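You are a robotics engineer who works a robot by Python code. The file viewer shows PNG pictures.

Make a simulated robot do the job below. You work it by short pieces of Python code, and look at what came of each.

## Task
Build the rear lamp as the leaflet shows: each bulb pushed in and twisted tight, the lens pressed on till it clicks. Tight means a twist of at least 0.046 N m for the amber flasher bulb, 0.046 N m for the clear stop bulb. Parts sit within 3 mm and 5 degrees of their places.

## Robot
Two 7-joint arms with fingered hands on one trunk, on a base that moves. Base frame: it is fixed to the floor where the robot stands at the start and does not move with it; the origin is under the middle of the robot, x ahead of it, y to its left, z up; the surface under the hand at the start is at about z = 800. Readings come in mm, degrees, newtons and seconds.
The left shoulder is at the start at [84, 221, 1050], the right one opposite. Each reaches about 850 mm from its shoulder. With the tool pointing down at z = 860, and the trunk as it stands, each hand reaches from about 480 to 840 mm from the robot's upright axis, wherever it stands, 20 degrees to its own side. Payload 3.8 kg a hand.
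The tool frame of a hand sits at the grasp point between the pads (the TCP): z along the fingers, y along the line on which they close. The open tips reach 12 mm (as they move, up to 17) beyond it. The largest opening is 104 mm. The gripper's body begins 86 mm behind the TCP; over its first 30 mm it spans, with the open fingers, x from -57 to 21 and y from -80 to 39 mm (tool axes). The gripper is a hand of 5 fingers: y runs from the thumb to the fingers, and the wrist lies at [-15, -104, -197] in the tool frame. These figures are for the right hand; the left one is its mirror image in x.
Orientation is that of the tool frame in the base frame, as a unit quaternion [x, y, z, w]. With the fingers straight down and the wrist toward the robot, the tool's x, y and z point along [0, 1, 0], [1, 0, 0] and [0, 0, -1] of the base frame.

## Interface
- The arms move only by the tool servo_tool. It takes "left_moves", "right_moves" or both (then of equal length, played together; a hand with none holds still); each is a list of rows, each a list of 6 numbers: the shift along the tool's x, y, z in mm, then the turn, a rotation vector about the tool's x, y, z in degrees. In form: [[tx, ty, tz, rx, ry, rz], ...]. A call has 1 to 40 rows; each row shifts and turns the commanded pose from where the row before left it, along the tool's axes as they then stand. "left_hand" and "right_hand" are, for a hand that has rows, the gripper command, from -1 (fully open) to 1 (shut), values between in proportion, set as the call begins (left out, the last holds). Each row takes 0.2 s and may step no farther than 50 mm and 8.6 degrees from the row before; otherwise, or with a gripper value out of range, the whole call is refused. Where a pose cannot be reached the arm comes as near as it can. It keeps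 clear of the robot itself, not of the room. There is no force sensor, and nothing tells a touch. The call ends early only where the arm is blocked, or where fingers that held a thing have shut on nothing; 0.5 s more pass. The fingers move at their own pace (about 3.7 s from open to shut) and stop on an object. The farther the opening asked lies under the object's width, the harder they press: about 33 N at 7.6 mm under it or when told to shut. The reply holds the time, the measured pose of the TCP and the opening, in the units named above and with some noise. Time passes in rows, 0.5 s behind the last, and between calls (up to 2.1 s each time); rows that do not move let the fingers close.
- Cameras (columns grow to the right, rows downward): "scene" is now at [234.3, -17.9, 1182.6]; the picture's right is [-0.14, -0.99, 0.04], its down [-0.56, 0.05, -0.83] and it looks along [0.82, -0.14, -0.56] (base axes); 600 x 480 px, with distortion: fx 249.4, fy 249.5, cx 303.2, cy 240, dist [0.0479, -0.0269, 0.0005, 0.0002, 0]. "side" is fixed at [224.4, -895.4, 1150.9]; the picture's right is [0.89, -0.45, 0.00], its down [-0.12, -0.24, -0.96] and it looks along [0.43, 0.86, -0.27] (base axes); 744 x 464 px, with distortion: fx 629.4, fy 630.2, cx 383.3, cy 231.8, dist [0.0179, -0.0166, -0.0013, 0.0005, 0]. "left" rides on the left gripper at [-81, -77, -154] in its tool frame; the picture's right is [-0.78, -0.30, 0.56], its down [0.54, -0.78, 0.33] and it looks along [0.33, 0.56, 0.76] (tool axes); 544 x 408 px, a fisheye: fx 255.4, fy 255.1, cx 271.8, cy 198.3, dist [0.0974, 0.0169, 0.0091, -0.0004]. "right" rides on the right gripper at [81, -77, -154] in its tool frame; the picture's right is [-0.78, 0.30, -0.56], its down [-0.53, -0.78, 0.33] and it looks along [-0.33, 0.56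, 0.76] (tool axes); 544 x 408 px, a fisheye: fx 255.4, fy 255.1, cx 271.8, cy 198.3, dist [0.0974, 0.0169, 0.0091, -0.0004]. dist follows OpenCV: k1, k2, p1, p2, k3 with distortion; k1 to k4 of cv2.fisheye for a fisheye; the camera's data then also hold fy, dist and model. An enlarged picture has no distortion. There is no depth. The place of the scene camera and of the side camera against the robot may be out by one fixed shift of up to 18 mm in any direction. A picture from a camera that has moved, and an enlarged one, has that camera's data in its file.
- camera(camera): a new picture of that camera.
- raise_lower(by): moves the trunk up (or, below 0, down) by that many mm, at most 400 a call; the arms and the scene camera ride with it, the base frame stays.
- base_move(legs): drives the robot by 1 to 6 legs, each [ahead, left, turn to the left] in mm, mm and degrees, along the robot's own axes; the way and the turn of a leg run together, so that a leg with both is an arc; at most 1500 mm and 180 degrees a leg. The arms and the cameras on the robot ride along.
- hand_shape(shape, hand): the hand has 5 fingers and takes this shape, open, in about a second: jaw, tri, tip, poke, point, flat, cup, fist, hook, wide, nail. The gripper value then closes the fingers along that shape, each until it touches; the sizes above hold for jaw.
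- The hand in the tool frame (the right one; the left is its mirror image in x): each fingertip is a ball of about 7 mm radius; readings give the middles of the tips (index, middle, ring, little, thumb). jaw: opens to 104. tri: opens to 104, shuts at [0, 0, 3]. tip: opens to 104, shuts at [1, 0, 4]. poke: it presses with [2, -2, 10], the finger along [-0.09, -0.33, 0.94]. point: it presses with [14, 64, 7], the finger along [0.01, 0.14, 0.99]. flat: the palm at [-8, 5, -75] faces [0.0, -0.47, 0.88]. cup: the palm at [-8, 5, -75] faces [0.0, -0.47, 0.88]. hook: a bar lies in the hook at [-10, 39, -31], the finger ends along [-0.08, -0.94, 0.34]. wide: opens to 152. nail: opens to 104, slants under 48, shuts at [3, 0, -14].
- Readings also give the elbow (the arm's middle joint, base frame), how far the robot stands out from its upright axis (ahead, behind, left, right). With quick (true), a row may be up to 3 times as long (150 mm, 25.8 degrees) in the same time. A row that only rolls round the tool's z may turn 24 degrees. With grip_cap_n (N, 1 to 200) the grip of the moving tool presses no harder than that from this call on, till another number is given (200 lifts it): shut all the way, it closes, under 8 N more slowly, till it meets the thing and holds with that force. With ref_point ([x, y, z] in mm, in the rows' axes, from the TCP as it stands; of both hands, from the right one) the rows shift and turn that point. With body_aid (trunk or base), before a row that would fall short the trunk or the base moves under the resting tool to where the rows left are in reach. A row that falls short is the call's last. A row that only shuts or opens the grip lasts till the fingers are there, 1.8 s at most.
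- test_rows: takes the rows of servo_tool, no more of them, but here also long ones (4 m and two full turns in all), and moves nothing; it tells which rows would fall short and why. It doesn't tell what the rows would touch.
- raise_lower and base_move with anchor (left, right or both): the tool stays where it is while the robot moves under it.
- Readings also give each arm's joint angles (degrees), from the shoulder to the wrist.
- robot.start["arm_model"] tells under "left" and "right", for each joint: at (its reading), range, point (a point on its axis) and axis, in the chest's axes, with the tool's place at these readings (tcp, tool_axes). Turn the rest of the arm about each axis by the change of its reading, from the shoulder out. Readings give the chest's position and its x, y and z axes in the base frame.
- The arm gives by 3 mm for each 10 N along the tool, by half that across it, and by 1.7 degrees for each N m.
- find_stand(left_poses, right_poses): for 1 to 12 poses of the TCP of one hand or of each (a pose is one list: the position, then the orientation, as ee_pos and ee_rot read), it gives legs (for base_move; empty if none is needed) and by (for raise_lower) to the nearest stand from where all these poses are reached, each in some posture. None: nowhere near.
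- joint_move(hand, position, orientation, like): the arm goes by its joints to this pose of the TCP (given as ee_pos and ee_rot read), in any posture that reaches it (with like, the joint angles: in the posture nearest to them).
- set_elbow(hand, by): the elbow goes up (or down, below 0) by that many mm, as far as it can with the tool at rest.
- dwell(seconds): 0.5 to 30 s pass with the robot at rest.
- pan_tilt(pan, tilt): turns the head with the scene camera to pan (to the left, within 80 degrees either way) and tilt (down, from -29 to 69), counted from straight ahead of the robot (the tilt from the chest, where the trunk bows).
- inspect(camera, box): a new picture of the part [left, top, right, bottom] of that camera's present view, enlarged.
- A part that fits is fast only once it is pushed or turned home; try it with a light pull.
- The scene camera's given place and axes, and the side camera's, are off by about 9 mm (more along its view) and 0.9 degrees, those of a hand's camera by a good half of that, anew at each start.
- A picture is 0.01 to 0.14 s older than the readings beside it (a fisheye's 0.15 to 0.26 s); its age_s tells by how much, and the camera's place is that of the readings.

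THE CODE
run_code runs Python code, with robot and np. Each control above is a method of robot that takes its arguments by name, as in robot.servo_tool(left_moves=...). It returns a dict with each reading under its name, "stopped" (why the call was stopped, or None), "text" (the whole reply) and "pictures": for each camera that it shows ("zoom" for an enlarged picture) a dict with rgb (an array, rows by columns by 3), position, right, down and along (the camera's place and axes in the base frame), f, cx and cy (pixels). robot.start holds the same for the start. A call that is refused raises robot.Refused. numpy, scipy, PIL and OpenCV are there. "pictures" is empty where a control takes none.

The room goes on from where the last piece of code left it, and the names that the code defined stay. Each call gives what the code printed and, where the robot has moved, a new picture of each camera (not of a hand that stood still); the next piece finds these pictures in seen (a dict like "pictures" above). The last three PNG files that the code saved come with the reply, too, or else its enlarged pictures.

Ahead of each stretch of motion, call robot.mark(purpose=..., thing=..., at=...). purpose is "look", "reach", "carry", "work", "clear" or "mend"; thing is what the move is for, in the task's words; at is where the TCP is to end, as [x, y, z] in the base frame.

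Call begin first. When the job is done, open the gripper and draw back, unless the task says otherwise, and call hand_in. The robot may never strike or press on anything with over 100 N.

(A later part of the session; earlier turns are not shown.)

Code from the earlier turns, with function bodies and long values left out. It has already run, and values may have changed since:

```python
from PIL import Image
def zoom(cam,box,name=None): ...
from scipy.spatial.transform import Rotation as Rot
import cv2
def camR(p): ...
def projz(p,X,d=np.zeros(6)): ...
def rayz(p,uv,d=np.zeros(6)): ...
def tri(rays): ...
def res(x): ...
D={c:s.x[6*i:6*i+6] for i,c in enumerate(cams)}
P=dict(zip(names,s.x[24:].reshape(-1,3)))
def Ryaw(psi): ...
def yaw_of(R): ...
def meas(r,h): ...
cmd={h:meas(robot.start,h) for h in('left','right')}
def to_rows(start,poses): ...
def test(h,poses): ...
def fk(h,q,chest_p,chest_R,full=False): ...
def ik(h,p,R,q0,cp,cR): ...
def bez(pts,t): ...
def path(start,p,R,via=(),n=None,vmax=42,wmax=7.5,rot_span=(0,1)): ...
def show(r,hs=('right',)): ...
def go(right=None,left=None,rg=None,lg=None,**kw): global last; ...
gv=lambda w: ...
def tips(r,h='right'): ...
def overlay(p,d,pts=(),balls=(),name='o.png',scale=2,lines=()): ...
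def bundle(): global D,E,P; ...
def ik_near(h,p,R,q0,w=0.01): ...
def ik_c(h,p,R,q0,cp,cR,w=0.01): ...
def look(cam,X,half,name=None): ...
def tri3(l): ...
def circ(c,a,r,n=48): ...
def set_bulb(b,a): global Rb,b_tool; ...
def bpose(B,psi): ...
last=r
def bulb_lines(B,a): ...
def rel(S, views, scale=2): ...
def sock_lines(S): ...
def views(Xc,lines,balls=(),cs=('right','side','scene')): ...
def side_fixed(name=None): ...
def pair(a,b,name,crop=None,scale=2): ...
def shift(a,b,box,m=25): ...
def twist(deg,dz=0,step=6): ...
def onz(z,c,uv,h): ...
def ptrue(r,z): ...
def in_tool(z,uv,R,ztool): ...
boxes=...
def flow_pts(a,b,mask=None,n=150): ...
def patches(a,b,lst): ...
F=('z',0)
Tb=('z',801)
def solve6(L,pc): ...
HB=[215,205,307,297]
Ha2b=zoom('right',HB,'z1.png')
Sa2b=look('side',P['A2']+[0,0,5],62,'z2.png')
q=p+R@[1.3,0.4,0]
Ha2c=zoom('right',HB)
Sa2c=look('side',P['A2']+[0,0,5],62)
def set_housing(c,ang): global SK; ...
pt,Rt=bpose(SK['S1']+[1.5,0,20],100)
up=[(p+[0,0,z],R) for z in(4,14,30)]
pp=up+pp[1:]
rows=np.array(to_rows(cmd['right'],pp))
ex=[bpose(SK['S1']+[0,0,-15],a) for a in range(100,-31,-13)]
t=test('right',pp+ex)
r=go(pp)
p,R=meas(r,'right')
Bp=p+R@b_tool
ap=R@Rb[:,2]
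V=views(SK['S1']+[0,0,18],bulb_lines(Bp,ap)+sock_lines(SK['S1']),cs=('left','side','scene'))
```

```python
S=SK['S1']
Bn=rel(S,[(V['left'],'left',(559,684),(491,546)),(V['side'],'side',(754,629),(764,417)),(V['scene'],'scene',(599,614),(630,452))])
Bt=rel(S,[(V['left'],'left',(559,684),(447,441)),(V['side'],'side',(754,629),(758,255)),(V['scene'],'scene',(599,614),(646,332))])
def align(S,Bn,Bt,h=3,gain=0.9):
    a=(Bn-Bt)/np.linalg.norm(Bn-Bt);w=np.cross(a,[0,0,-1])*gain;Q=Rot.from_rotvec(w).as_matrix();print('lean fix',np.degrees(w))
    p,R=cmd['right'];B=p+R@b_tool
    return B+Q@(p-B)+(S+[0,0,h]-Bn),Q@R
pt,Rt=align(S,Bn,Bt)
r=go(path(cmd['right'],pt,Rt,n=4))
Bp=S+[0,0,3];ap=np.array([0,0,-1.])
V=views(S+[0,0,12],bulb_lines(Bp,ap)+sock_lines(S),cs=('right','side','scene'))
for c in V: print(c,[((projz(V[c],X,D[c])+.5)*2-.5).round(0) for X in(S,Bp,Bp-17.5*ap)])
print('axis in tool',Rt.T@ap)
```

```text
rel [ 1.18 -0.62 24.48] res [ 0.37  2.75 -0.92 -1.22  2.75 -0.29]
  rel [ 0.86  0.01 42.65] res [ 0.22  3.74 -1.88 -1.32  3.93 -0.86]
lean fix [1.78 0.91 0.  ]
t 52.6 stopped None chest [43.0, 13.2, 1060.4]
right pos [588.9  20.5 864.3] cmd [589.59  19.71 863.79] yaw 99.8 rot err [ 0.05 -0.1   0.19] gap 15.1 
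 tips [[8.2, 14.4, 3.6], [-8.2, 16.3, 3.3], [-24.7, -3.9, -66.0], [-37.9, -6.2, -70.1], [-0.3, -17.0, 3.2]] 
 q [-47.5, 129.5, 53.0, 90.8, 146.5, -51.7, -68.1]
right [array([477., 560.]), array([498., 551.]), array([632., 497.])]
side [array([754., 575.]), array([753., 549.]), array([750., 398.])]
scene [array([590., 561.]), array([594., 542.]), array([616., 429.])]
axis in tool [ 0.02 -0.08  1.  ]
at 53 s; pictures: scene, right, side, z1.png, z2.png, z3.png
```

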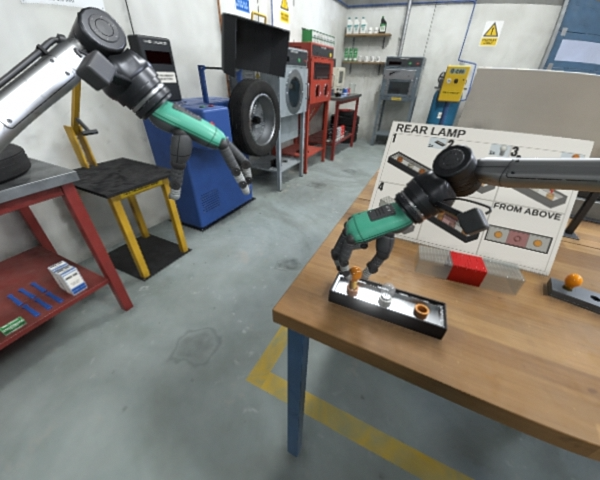

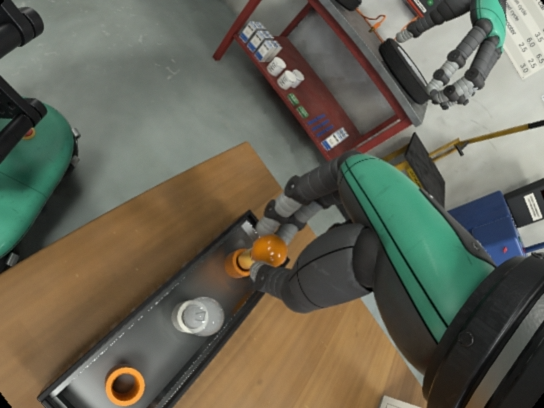

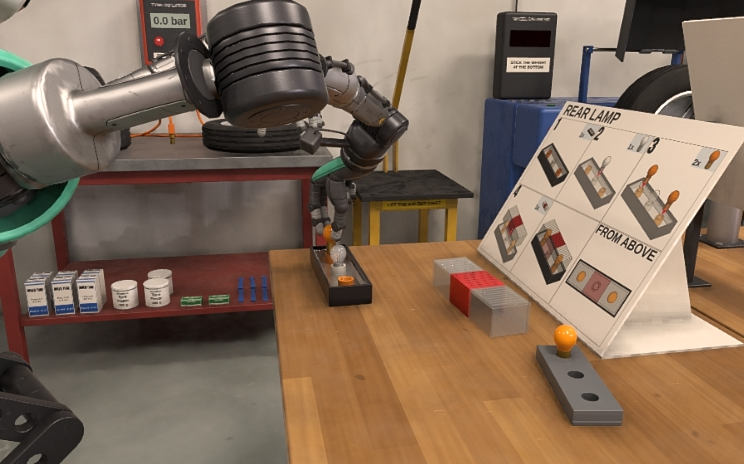

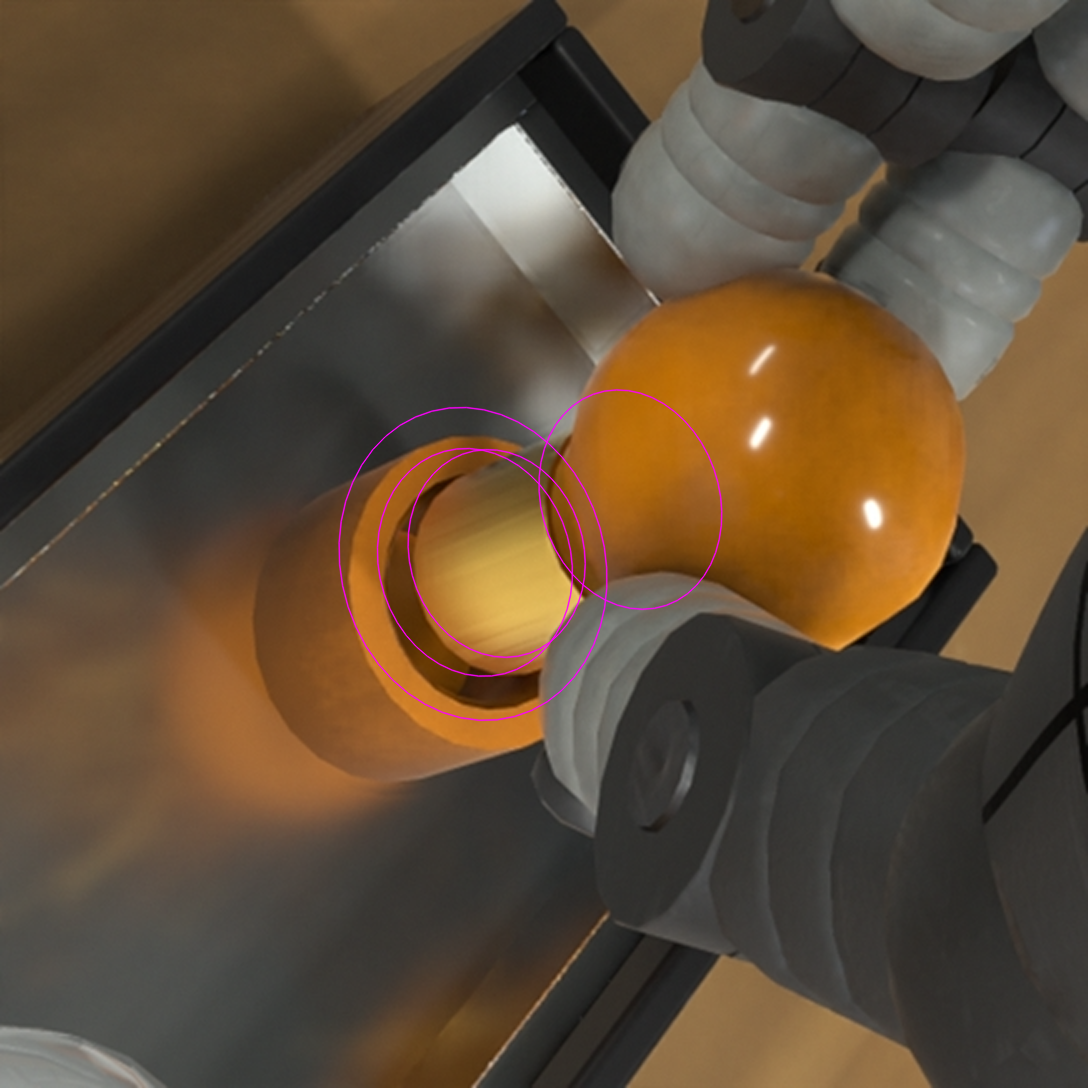

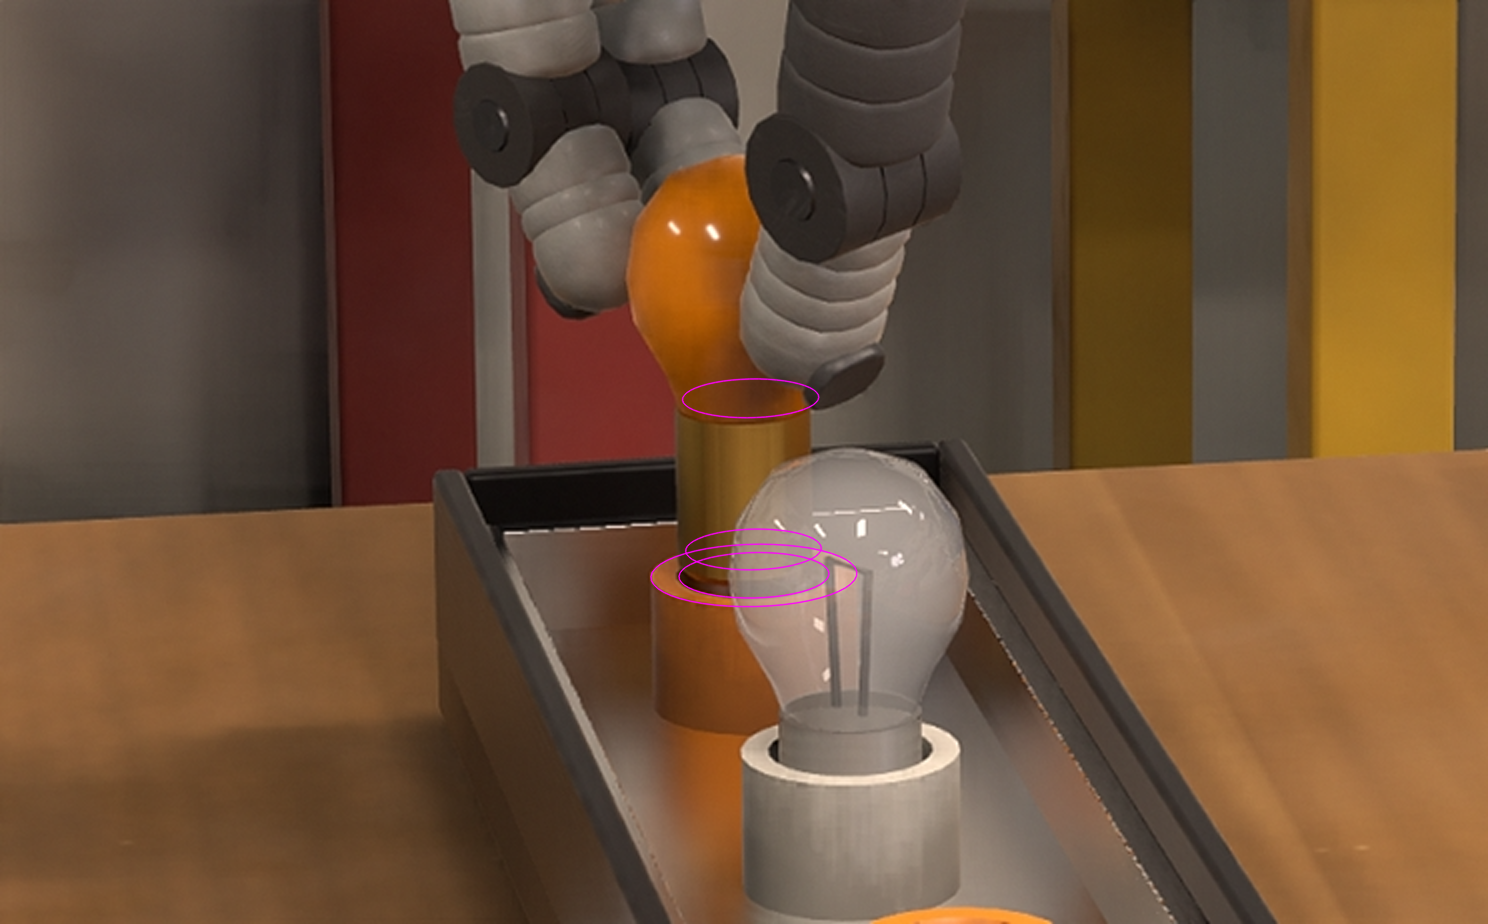

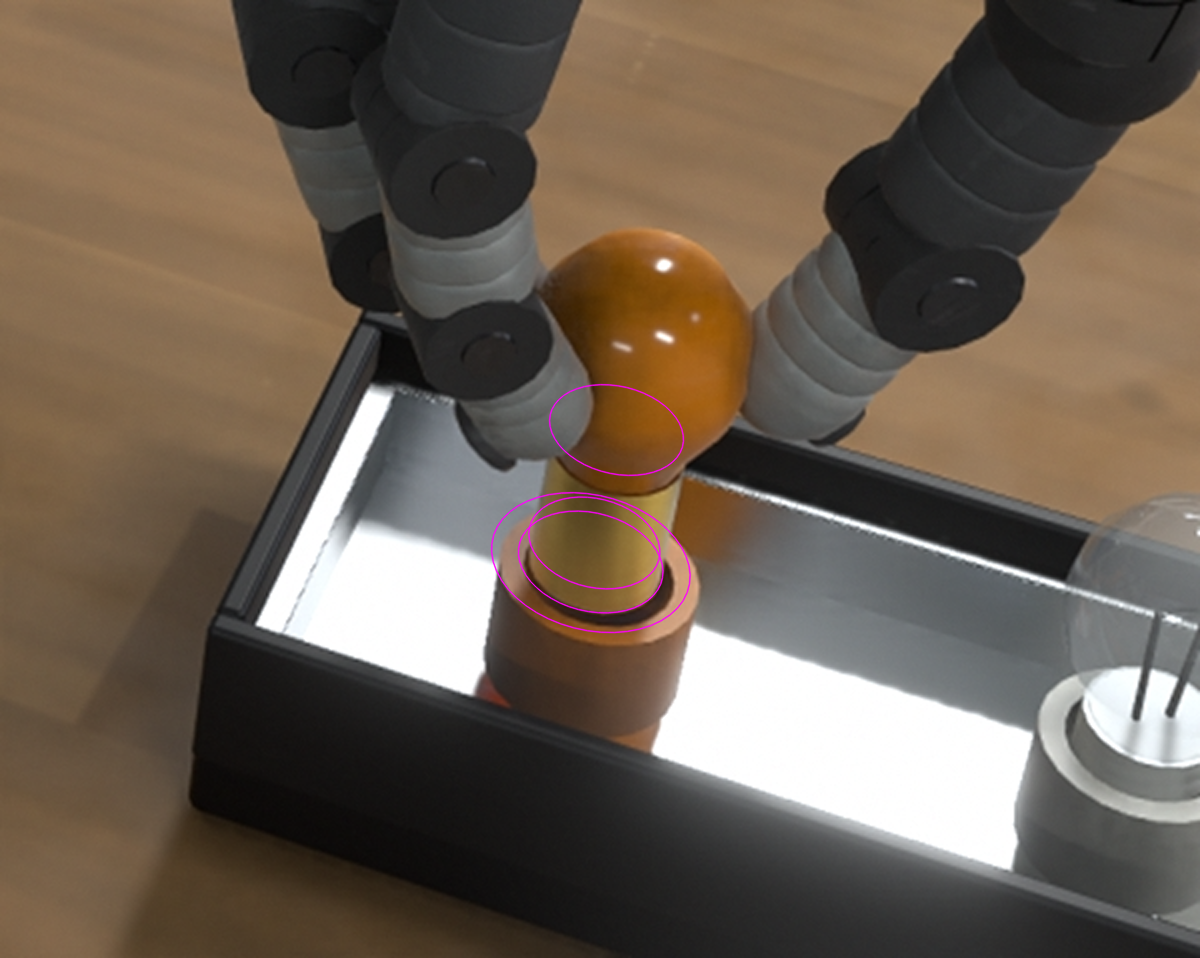

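```python
Bn=rel(S,[(V['right'],'right',(487,592),(503,569)),(V['side'],'side',(754,576),(746,560)),(V['scene'],'scene',(598,573),(597,563))])
p,R=cmd['right'];d=S-Bn;h=-d[2];q=p+[d[0],d[1],0]
dep=h+15.5
robot.mark(purpose='work',thing='amber flasher bulb',at=[float(v) for v in q-[0,0,dep]])
r=go([(q-[0,0,z],R) for z in (0,1.5,4.5,8.5,12.5,dep-2,dep)])
Sa=side_fixed('z1.png');Ha=zoom('right',HB,'z2.png');Ca=look('scene',SK['S2'],70,'z3.png')
```

```text
rel [-0.63  0.84  2.07] res [-1.2   1.33 -0.2  -1.56 -1.96 -0.23]
t 54.2 stopped None chest [43.8, 14.2, 1059.2]
right pos [587.9  19.9 851.1] cmd [590.22  18.87 846.21] yaw 99.8 rot err [ 0.17 -0.09  0.2 ] gap 15.2 
 tips [[8.2, 14.4, 3.6], [-8.2, 16.3, 3.3], [-24.7, -3.9, -66.0], [-37.9, -6.2, -70.1], [-0.3, -17.0, 3.2]] 
 q [-49.3, 129.6, 53.0, 90.5, 146.4, -50.4, -69.4]
at 54 s; pictures: scene, right, side, z1.png, z2.png, z3.png
```

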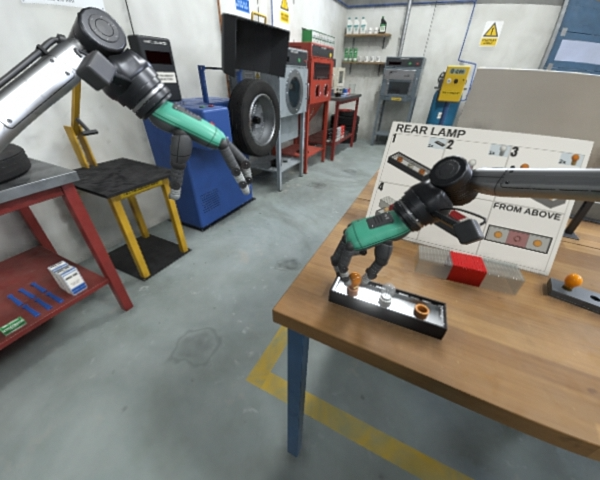

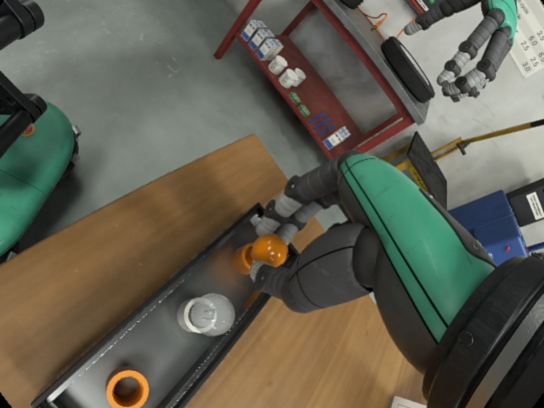

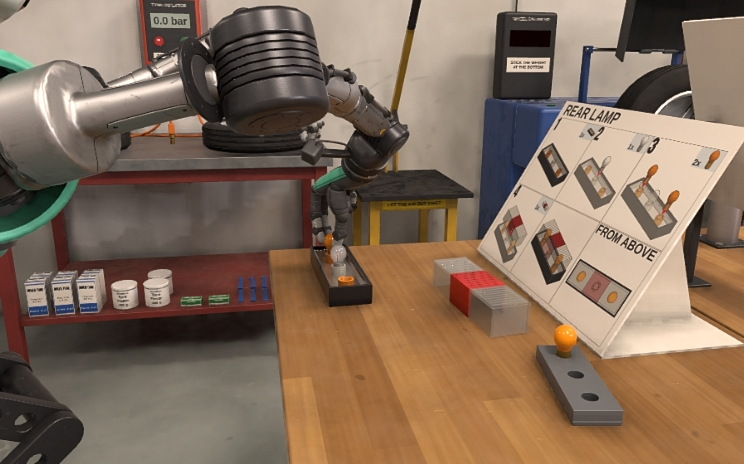

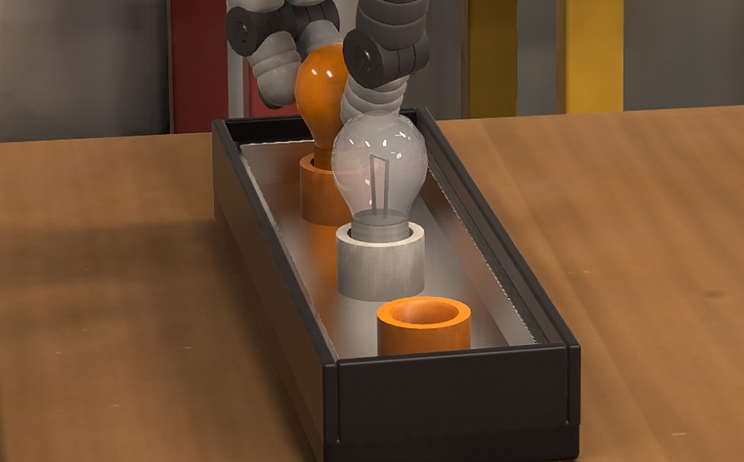

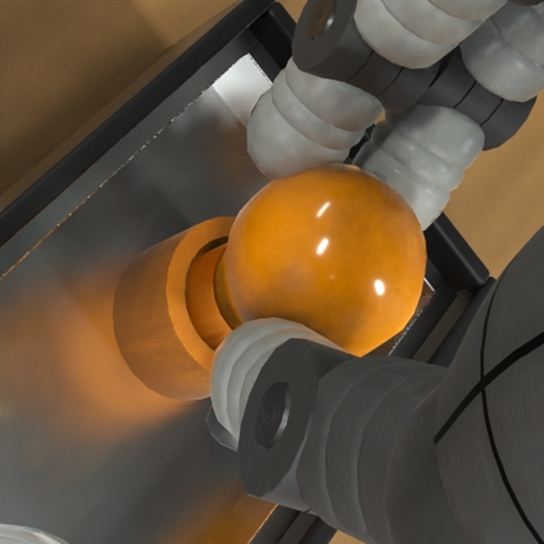

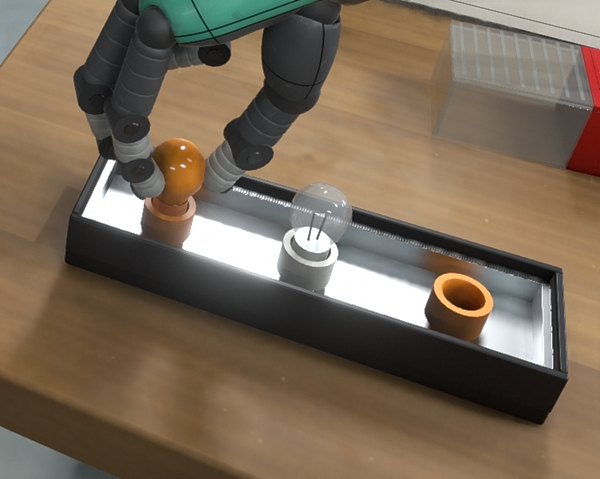

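```python
set_bulb([-0.2,-3.0,36.7],[0.02,-0.08,1])
r=go(twist(96,dz=-1.0,step=7))
Sb=side_fixed();Hb=zoom('right',HB);Cb=look('scene',SK['S2'],70,'z1.png')
pair(Sa,Sb,'z2.png',(200,0,480,320),2.6);pair(Ha,Hb,'z3.png',None,1.4)
print('housing end shift',shift(Sa,Sb,(310,330,590,430),60),'mid socket',shift(Sa,Sb,(335,245,425,295)))
```

```text
t 57.8 stopped None chest [44.2, 14.2, 1059.3]
right pos [588.6  19.9 849.5] cmd [590.99  20.01 845.21] yaw 3.9 rot err [-0.46  0.05  0.07] gap 15.6 
 tips [[8.1, 12.8, 4.8], [-8.2, 16.3, 3.3], [-24.7, -3.9, -66.0], [-37.9, -6.2, -70.1], [-2.0, -17.7, 3.1]] 
 q [-38.9, 138.5, 47.7, 118.4, 60.0, -63.7, 98.5]
housing end shift [-6.89  4.17  0.99] mid socket [-1.46  3.17  0.99]
at 58 s; pictures: scene, right, side, z1.png, z2.png, z3.png
```

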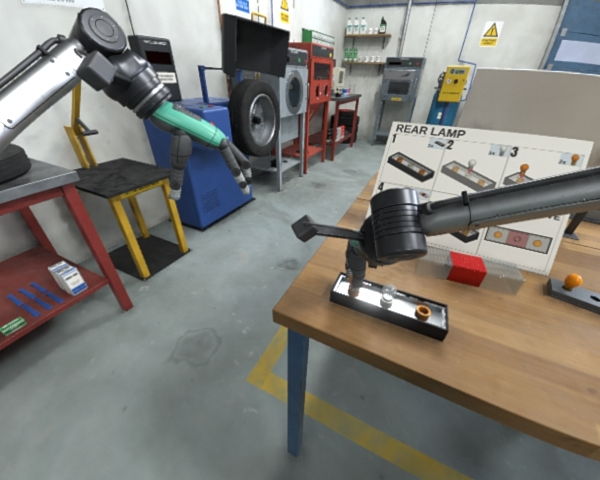

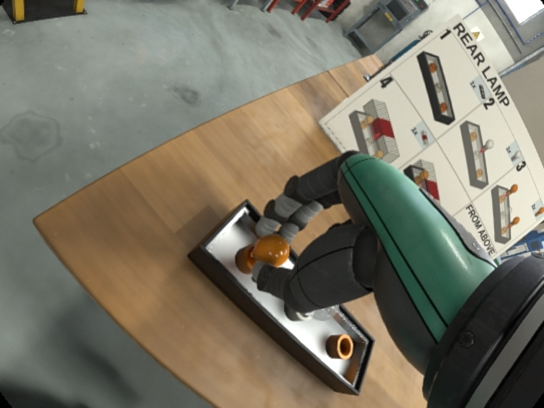

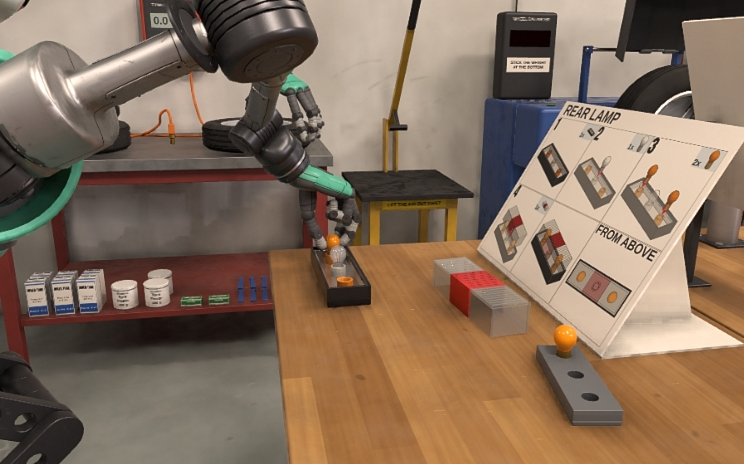

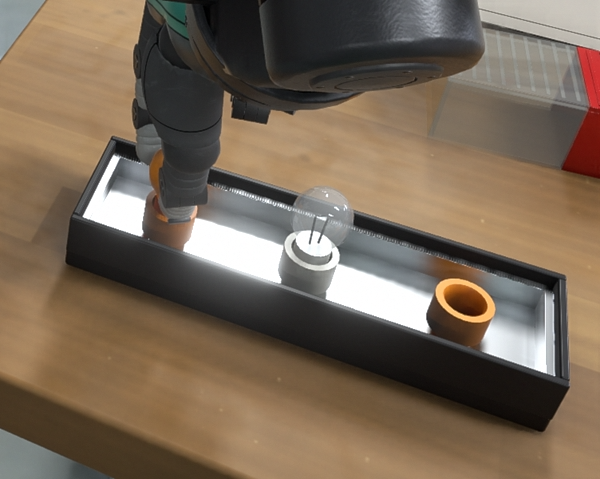

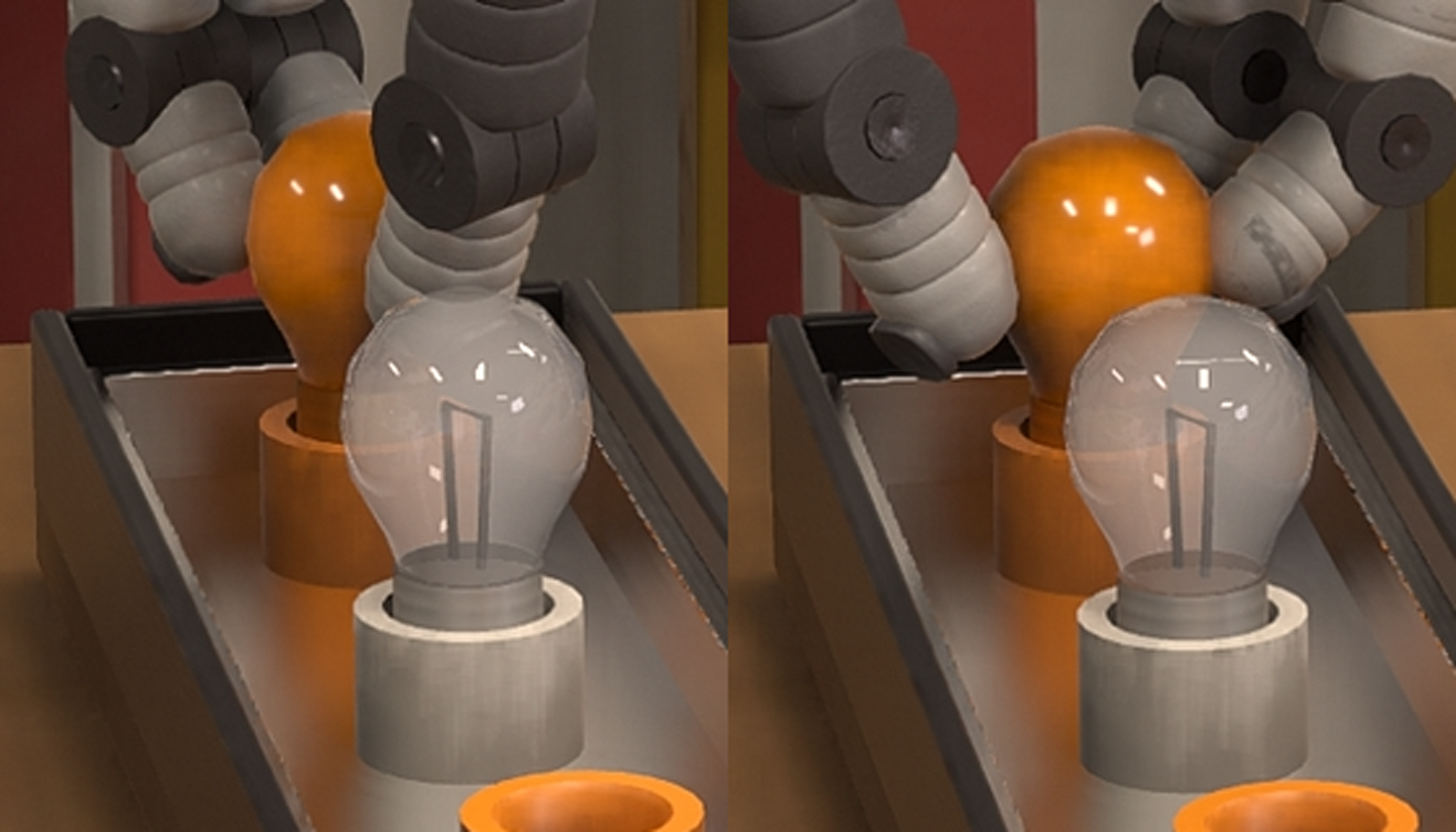

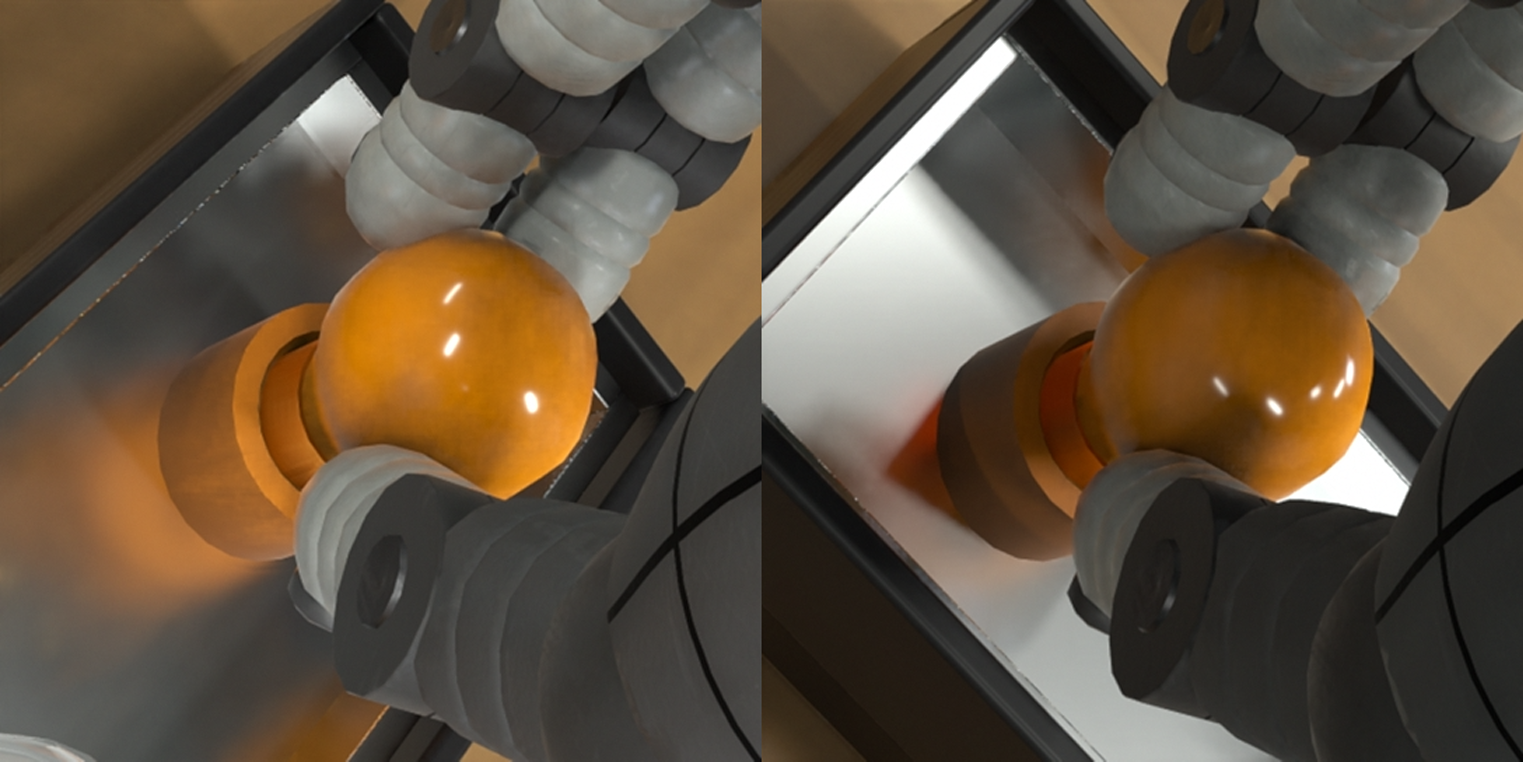

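```python
r=go(twist(10,dz=0,step=3.4))
Sc=side_fixed();Hc=zoom('right',HB);Cc=look('scene',SK['S2'],70,'z1.png')
pair(Sb,Sc,'z2.png',(200,0,480,320),2.6);pair(Hb,Hc,'z3.png',None,1.4)
print('housing end shift',shift(Sb,Sc,(310,330,590,430),80),'mid socket',shift(Sb,Sc,(335,245,425,295),40))
pre3=[zoom('right',b) for b in boxes];st_pre=last
```

```text
t 59.0 stopped None chest [44.2, 14.3, 1059.0]
right pos [589.6  18.9 848.3] cmd [591.15  20.02 845.21] yaw -5.7 rot err [-0.15  0.26 -0.27] gap 16.2 
 tips [[8.3, 13.7, 3.1], [-8.2, 16.3, 3.3], [-24.7, -3.9, -66.0], [-37.9, -6.2, -70.1], [-2.0, -17.7, 3.1]] 
 q [-42.9, 140.6, 52.4, 116.2, 62.0, -72.4, 105.1]
housing end shift [-76.7    2.73   0.9 ] mid socket [-30.43   1.95   0.97]
at 59 s; pictures: scene, right, side, z1.png, z2.png, z3.png
```

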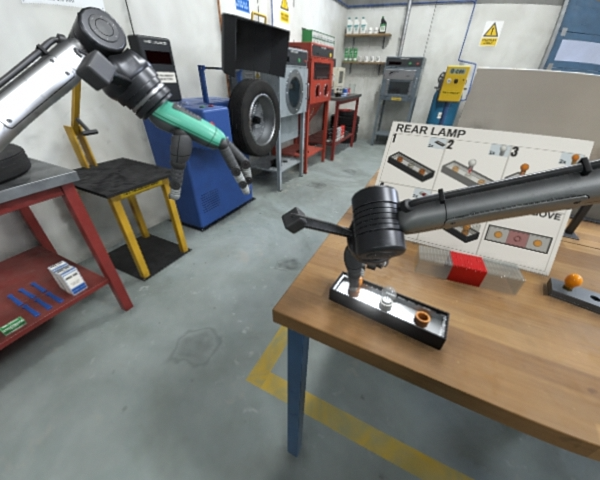

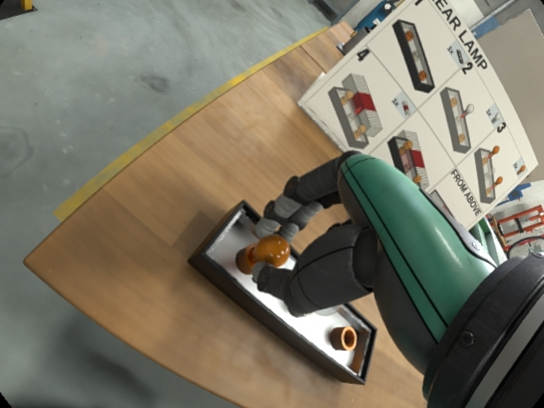

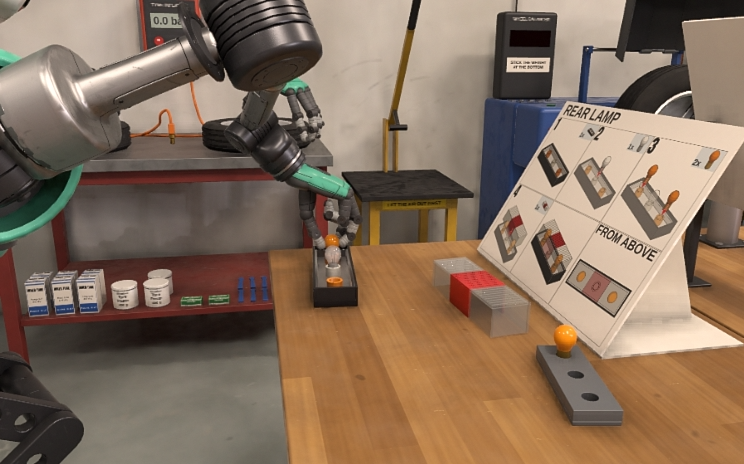

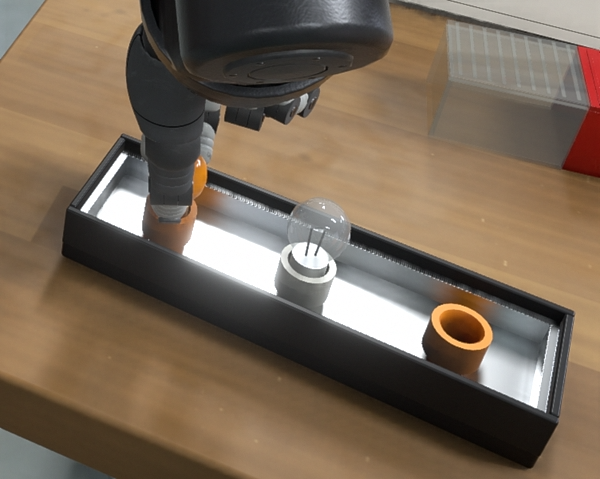

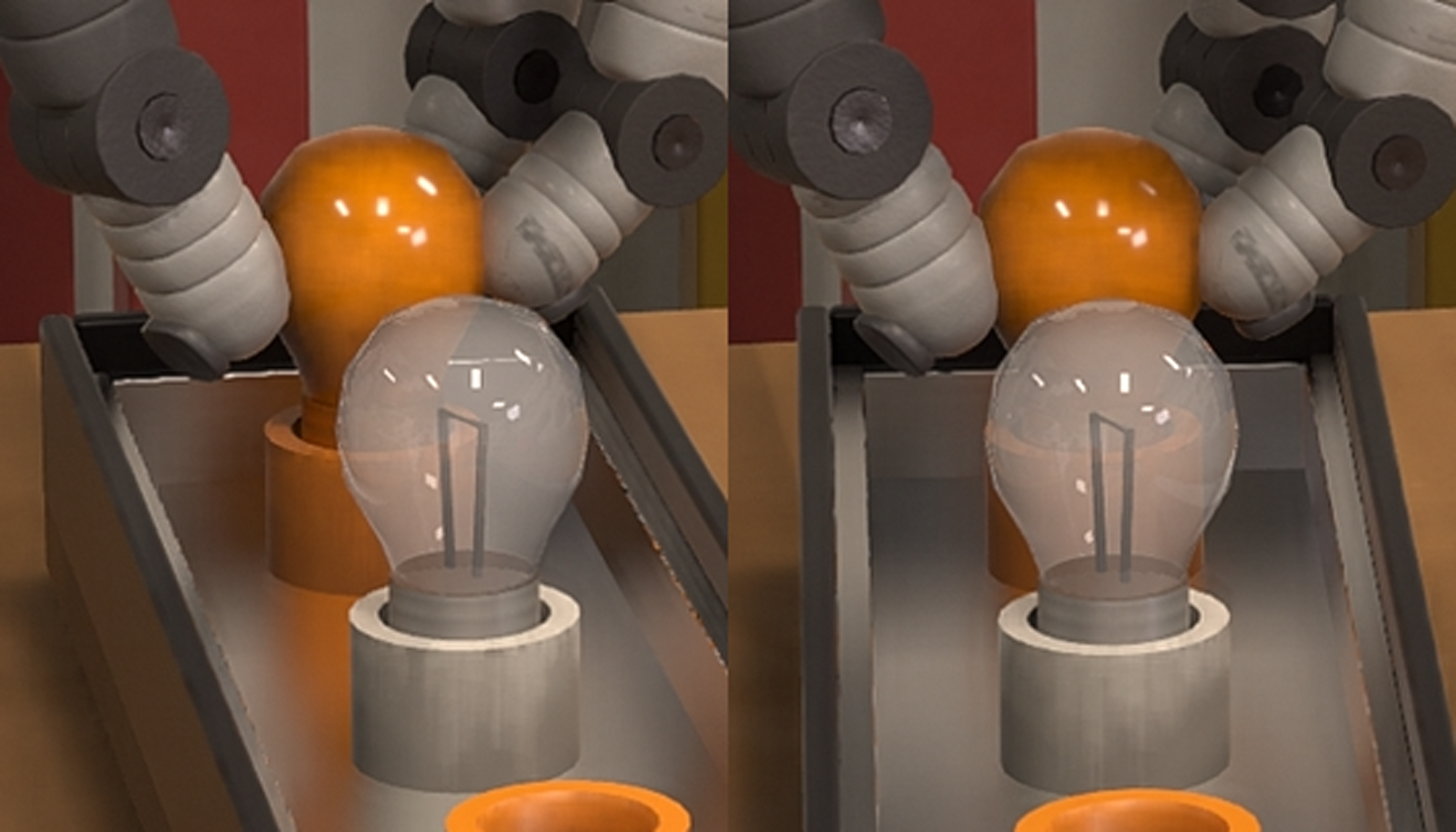

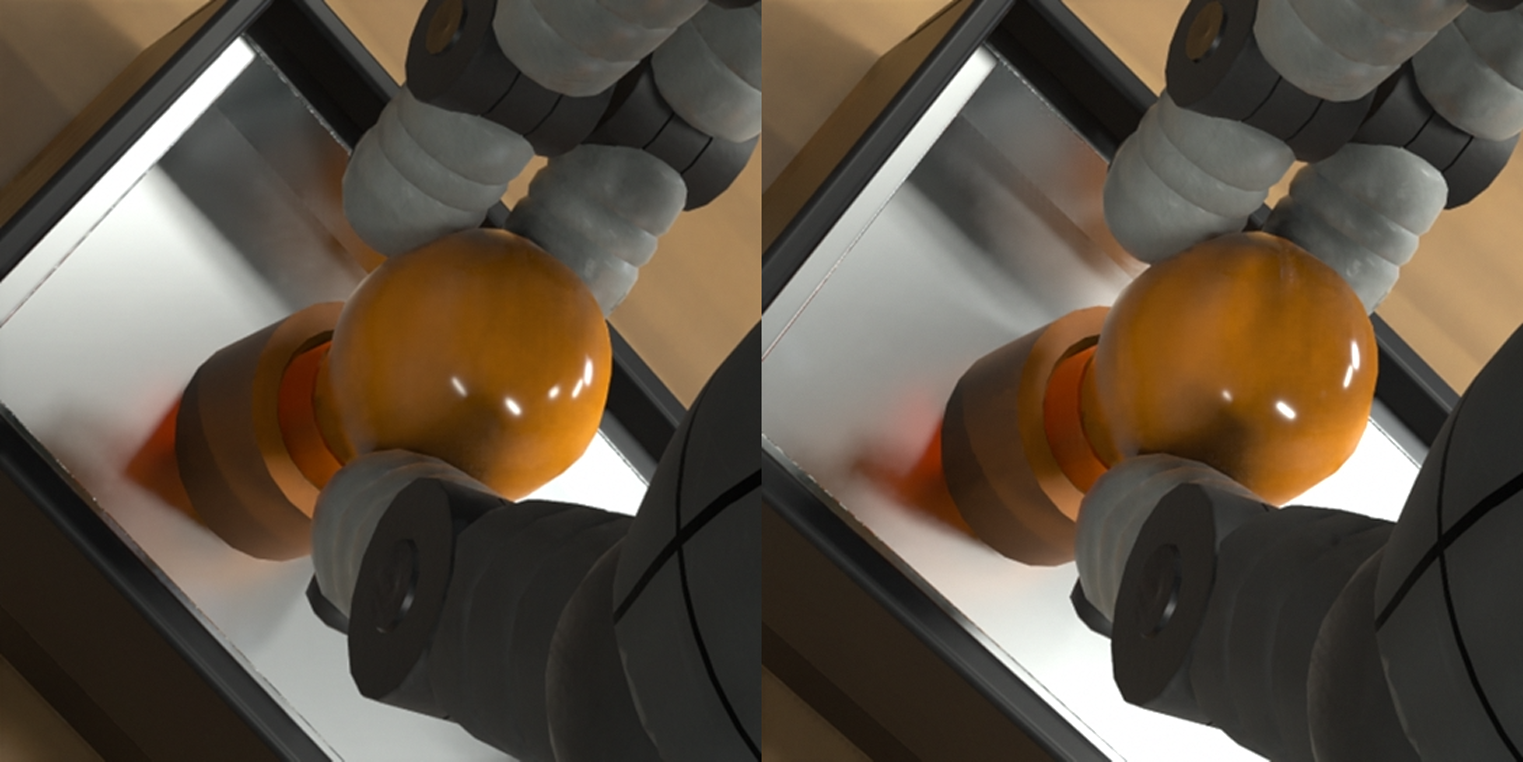

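```python
robot.mark(purpose='clear',thing='amber flasher bulb',at=[float(v) for v in cmd['right'][0]])
r=go([cmd['right']],rg=gv(42))
post3=[zoom('right',b) for b in boxes]
Sd=side_fixed('z2.png');print('housing end shift',shift(Sc,Sd,(240,340,500,440),80))
Image.fromarray(np.vstack([np.hstack([cv2.resize(z['rgb'],(272,272)) for z in post3[i:i+5]]) for i in(0,5)])).save('z1.png')
look('left',SK['S1'],45,'z3.png');
```

```text
t 60.8 stopped None chest [42.1, 14.6, 1058.8]
right pos [588.6  19.9 847.1] cmd [591.15  20.02 845.21] yaw -5.9 rot err [ 0.1   0.16 -0.11] gap 41.9 
 tips [[9.0, 26.5, 4.4], [-8.4, 27.8, 4.0], [-25.2, -7.2, -55.3], [-36.7, -7.5, -62.4], [-1.4, -29.3, 3.6]] 
 q [-43.0, 140.8, 52.3, 116.0, 62.1, -72.4, 105.2]
housing end shift [-13.24   0.09   0.98]
at 61 s; pictures: scene, right, side, z2.png, z1.png, z3.png
```

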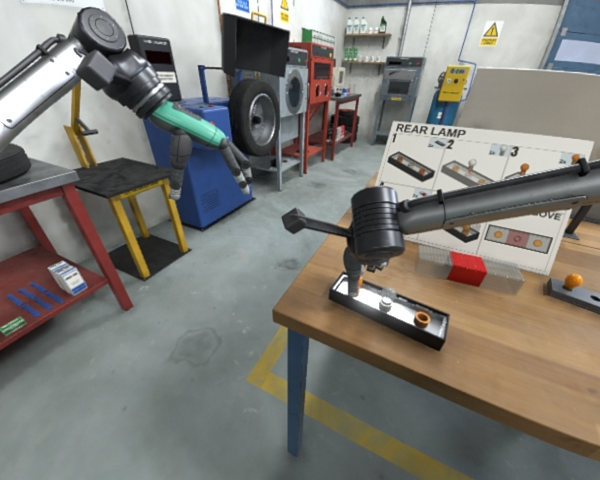

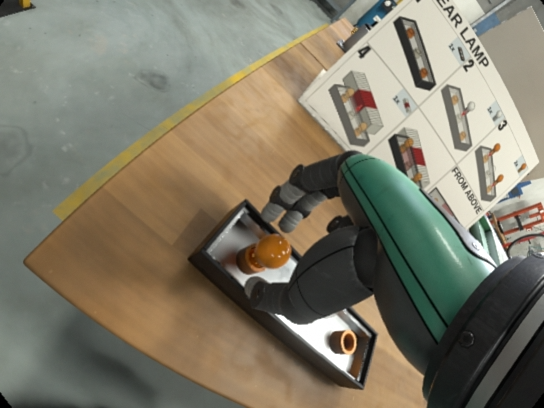

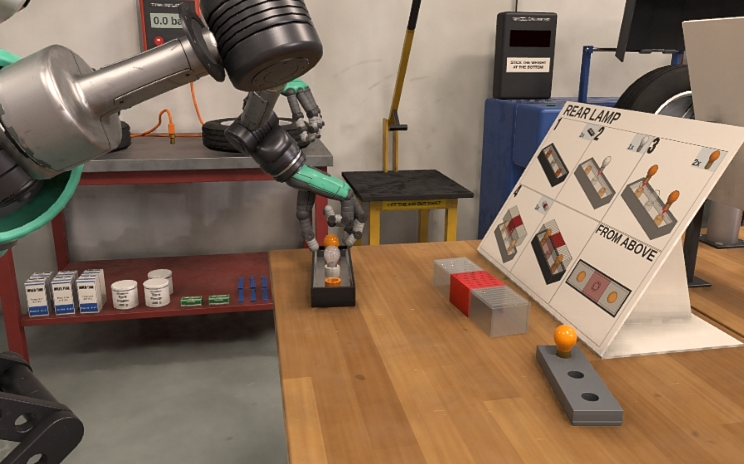

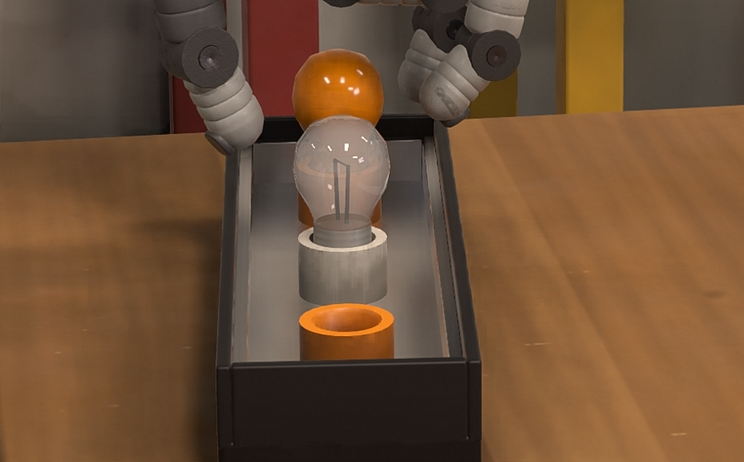

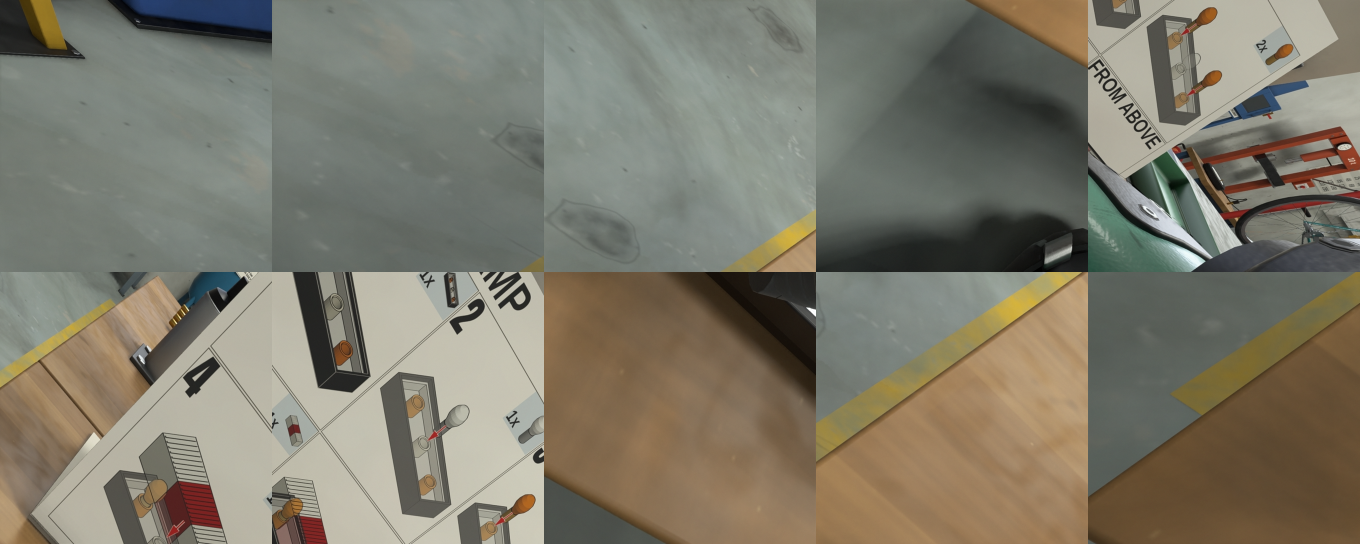

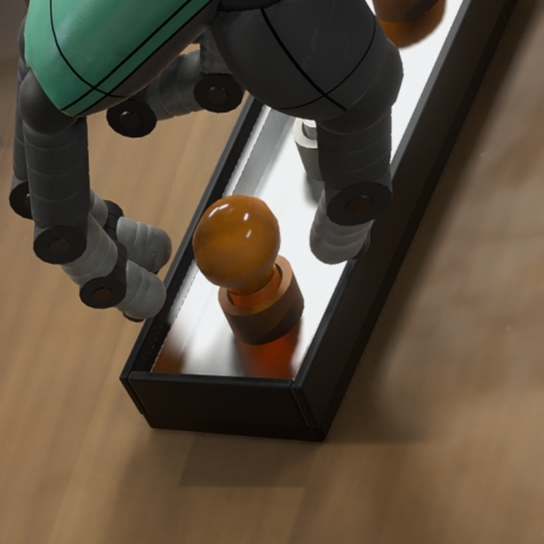

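```python
L=patches(pre3[0],post3[0],[(130,90,45,F),(420,290,45,F),(290,50,24,F),(170,210,50,F)])+patches(pre3[1],post3[1],[(480,280,36,F),(450,60,33,F)])+patches(pre3[2],post3[2],[(110,450,60,F),(455,65,38,F),(300,360,60,F)])+patches(pre3[3],post3[3],[(480,490,27,('z',150))])+patches(pre3[4],post3[4],[(370,335,45,('d',3000)),(480,300,36,('d',3000))])+patches(pre3[8],post3[8],[(300,330,70,Tb),(430,420,70,Tb)])+patches(pre3[7],post3[7],[(155,195,50,Tb),(380,370,60,Tb)])+patches(pre3[5],post3[5],[(285,175,28,Tb)])
x=solve6(L,meas(st_pre,'right')[0]);print('torque',x[5]/1.7)
# leaflet top right corner from the start pictures
def ray_full(p,uv,c):
    K=np.array([[p['f'],0,p['cx']],[0,p['fy'],p['cy']],[0,0,1]]);u=np.array(uv,float).reshape(1,1,2)
    n=(cv2.fisheye.undistortPoints if p['model']=='fisheye' else cv2.undistortPoints)(u,K,np.array(p['dist'],float)).ravel()
    return rayz(p,(n[0]*p['f']+p['cx'],n[1]*p['f']+p['cy']),D[c])
sp=robot.start['pictures']
TR=tri([ray_full(sp['scene'],(435,124),'scene'),ray_full(sp['right'],(358,59),'right')])
TL=tri([ray_full(sp['scene'],(277,116),'scene'),ray_full(sp['side'],(565,100),'side'),ray_full(sp['left'],(257,23),'left')])
BL=tri([ray_full(sp['scene'],(269,224),'scene'),ray_full(sp['side'],(477,250),'side'),ray_full(sp['left'],(328,146),'left')])
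BR=np.array([753.75,-410.8,802.1]);print(TR,TL,BL)
nrm=np.cross(BL-BR,TL-BR);nrm/=np.linalg.norm(nrm);nrm*=-np.sign(nrm[0]);print(nrm)
Rg=Ryaw(-26)
tg=np.array([681.62,-446.81,841.72])+(P['A1']-P['A2'])+Rg@[0,-1.2,-0.5]
for q in([9,37,4],[18,50,-5],[18,62,-30],[24,50,-70],[24,39,-100],[105,-60,-150]): print(q,(tg+Rg@q).round(0),((tg+Rg@q-BR)@nrm).round(0))
pre_=tg+[0,0,22]
pp=path(cmd['right'],pre_,Rg,via=[cmd['right'][0]+[0,0,80],cmd['right'][0]+[0,0,120],(590,-300,930),pre_+[-10,0,90],pre_+[0,0,50]],vmax=46)
print(len(pp),np.array([p for p,_ in pp]).round(0));t=test('right',pp+[(tg,Rg)]);print(t)
```

```text
shift mm, rot deg [-0.871  0.098 -1.271 -0.078  0.439 -0.451]
[[-0.34 -0.45  0.25 -0.84 -0.03 -0.16  0.44  0.03 -0.57  0.22  0.34  0.23 -0.32  0.13 -0.08  0.19 -0.54]
 [-0.51 -0.01 -0.12 -0.46  0.11  0.13  0.55  0.82  0.02 -0.23  0.22  0.19  0.05 -0.04 -2.33  0.01  0.13]]
torque -0.26546690859507394
[ 892.04 -442.89 1066.54] [ 999.94  -42.36 1065.33] [858.92  -5.19 804.86]
[-0.85  0.22  0.49]
[9, 37, 4] [ 737. -414.  838.] 31.0
[18, 50, -5] [ 753. -411.  847.] 23.0
[18, 62, -30] [ 764. -417.  872.] 25.0
[24, 50, -70] [ 756. -406.  912.] 53.0
[24, 39, -100] [ 746. -401.  942.] 77.0
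[105, -60, -150] [ 692. -285.  992.] 172.0
18 [[ 591.   20.  850.]
 [ 591.   20.  864.]
 [ 591.   16.  884.]
 [ 592.   -1.  907.]
 [ 594.  -30.  922.]
 [ 598.  -67.  931.]
 [ 603. -107.  936.]
 [ 610. -150.  939.]
 [ 618. -194.  940.]
 [ 629. -237.  939.]
 [ 640. -279.  938.]
 [ 653. -318.  934.]
 [ 667. -352.  928.]
 [ 681. -381.  919.]
 [ 694. -400.  902.]
 [ 699. -405.  883.]
 [ 700. -406.  869.]
 [ 700. -406.  864.]]
every row is in reach
right fingertips at the last pose, as now bent (base frame): [[727.0, -410.0, 840.0], [720.0, -426.0, 840.0], [681.0, -425.0, 899.0], [675.0, -436.0, 907.0], [672.0, -394.0, 841.0]]
at 61 s; pictures: scene, side
```

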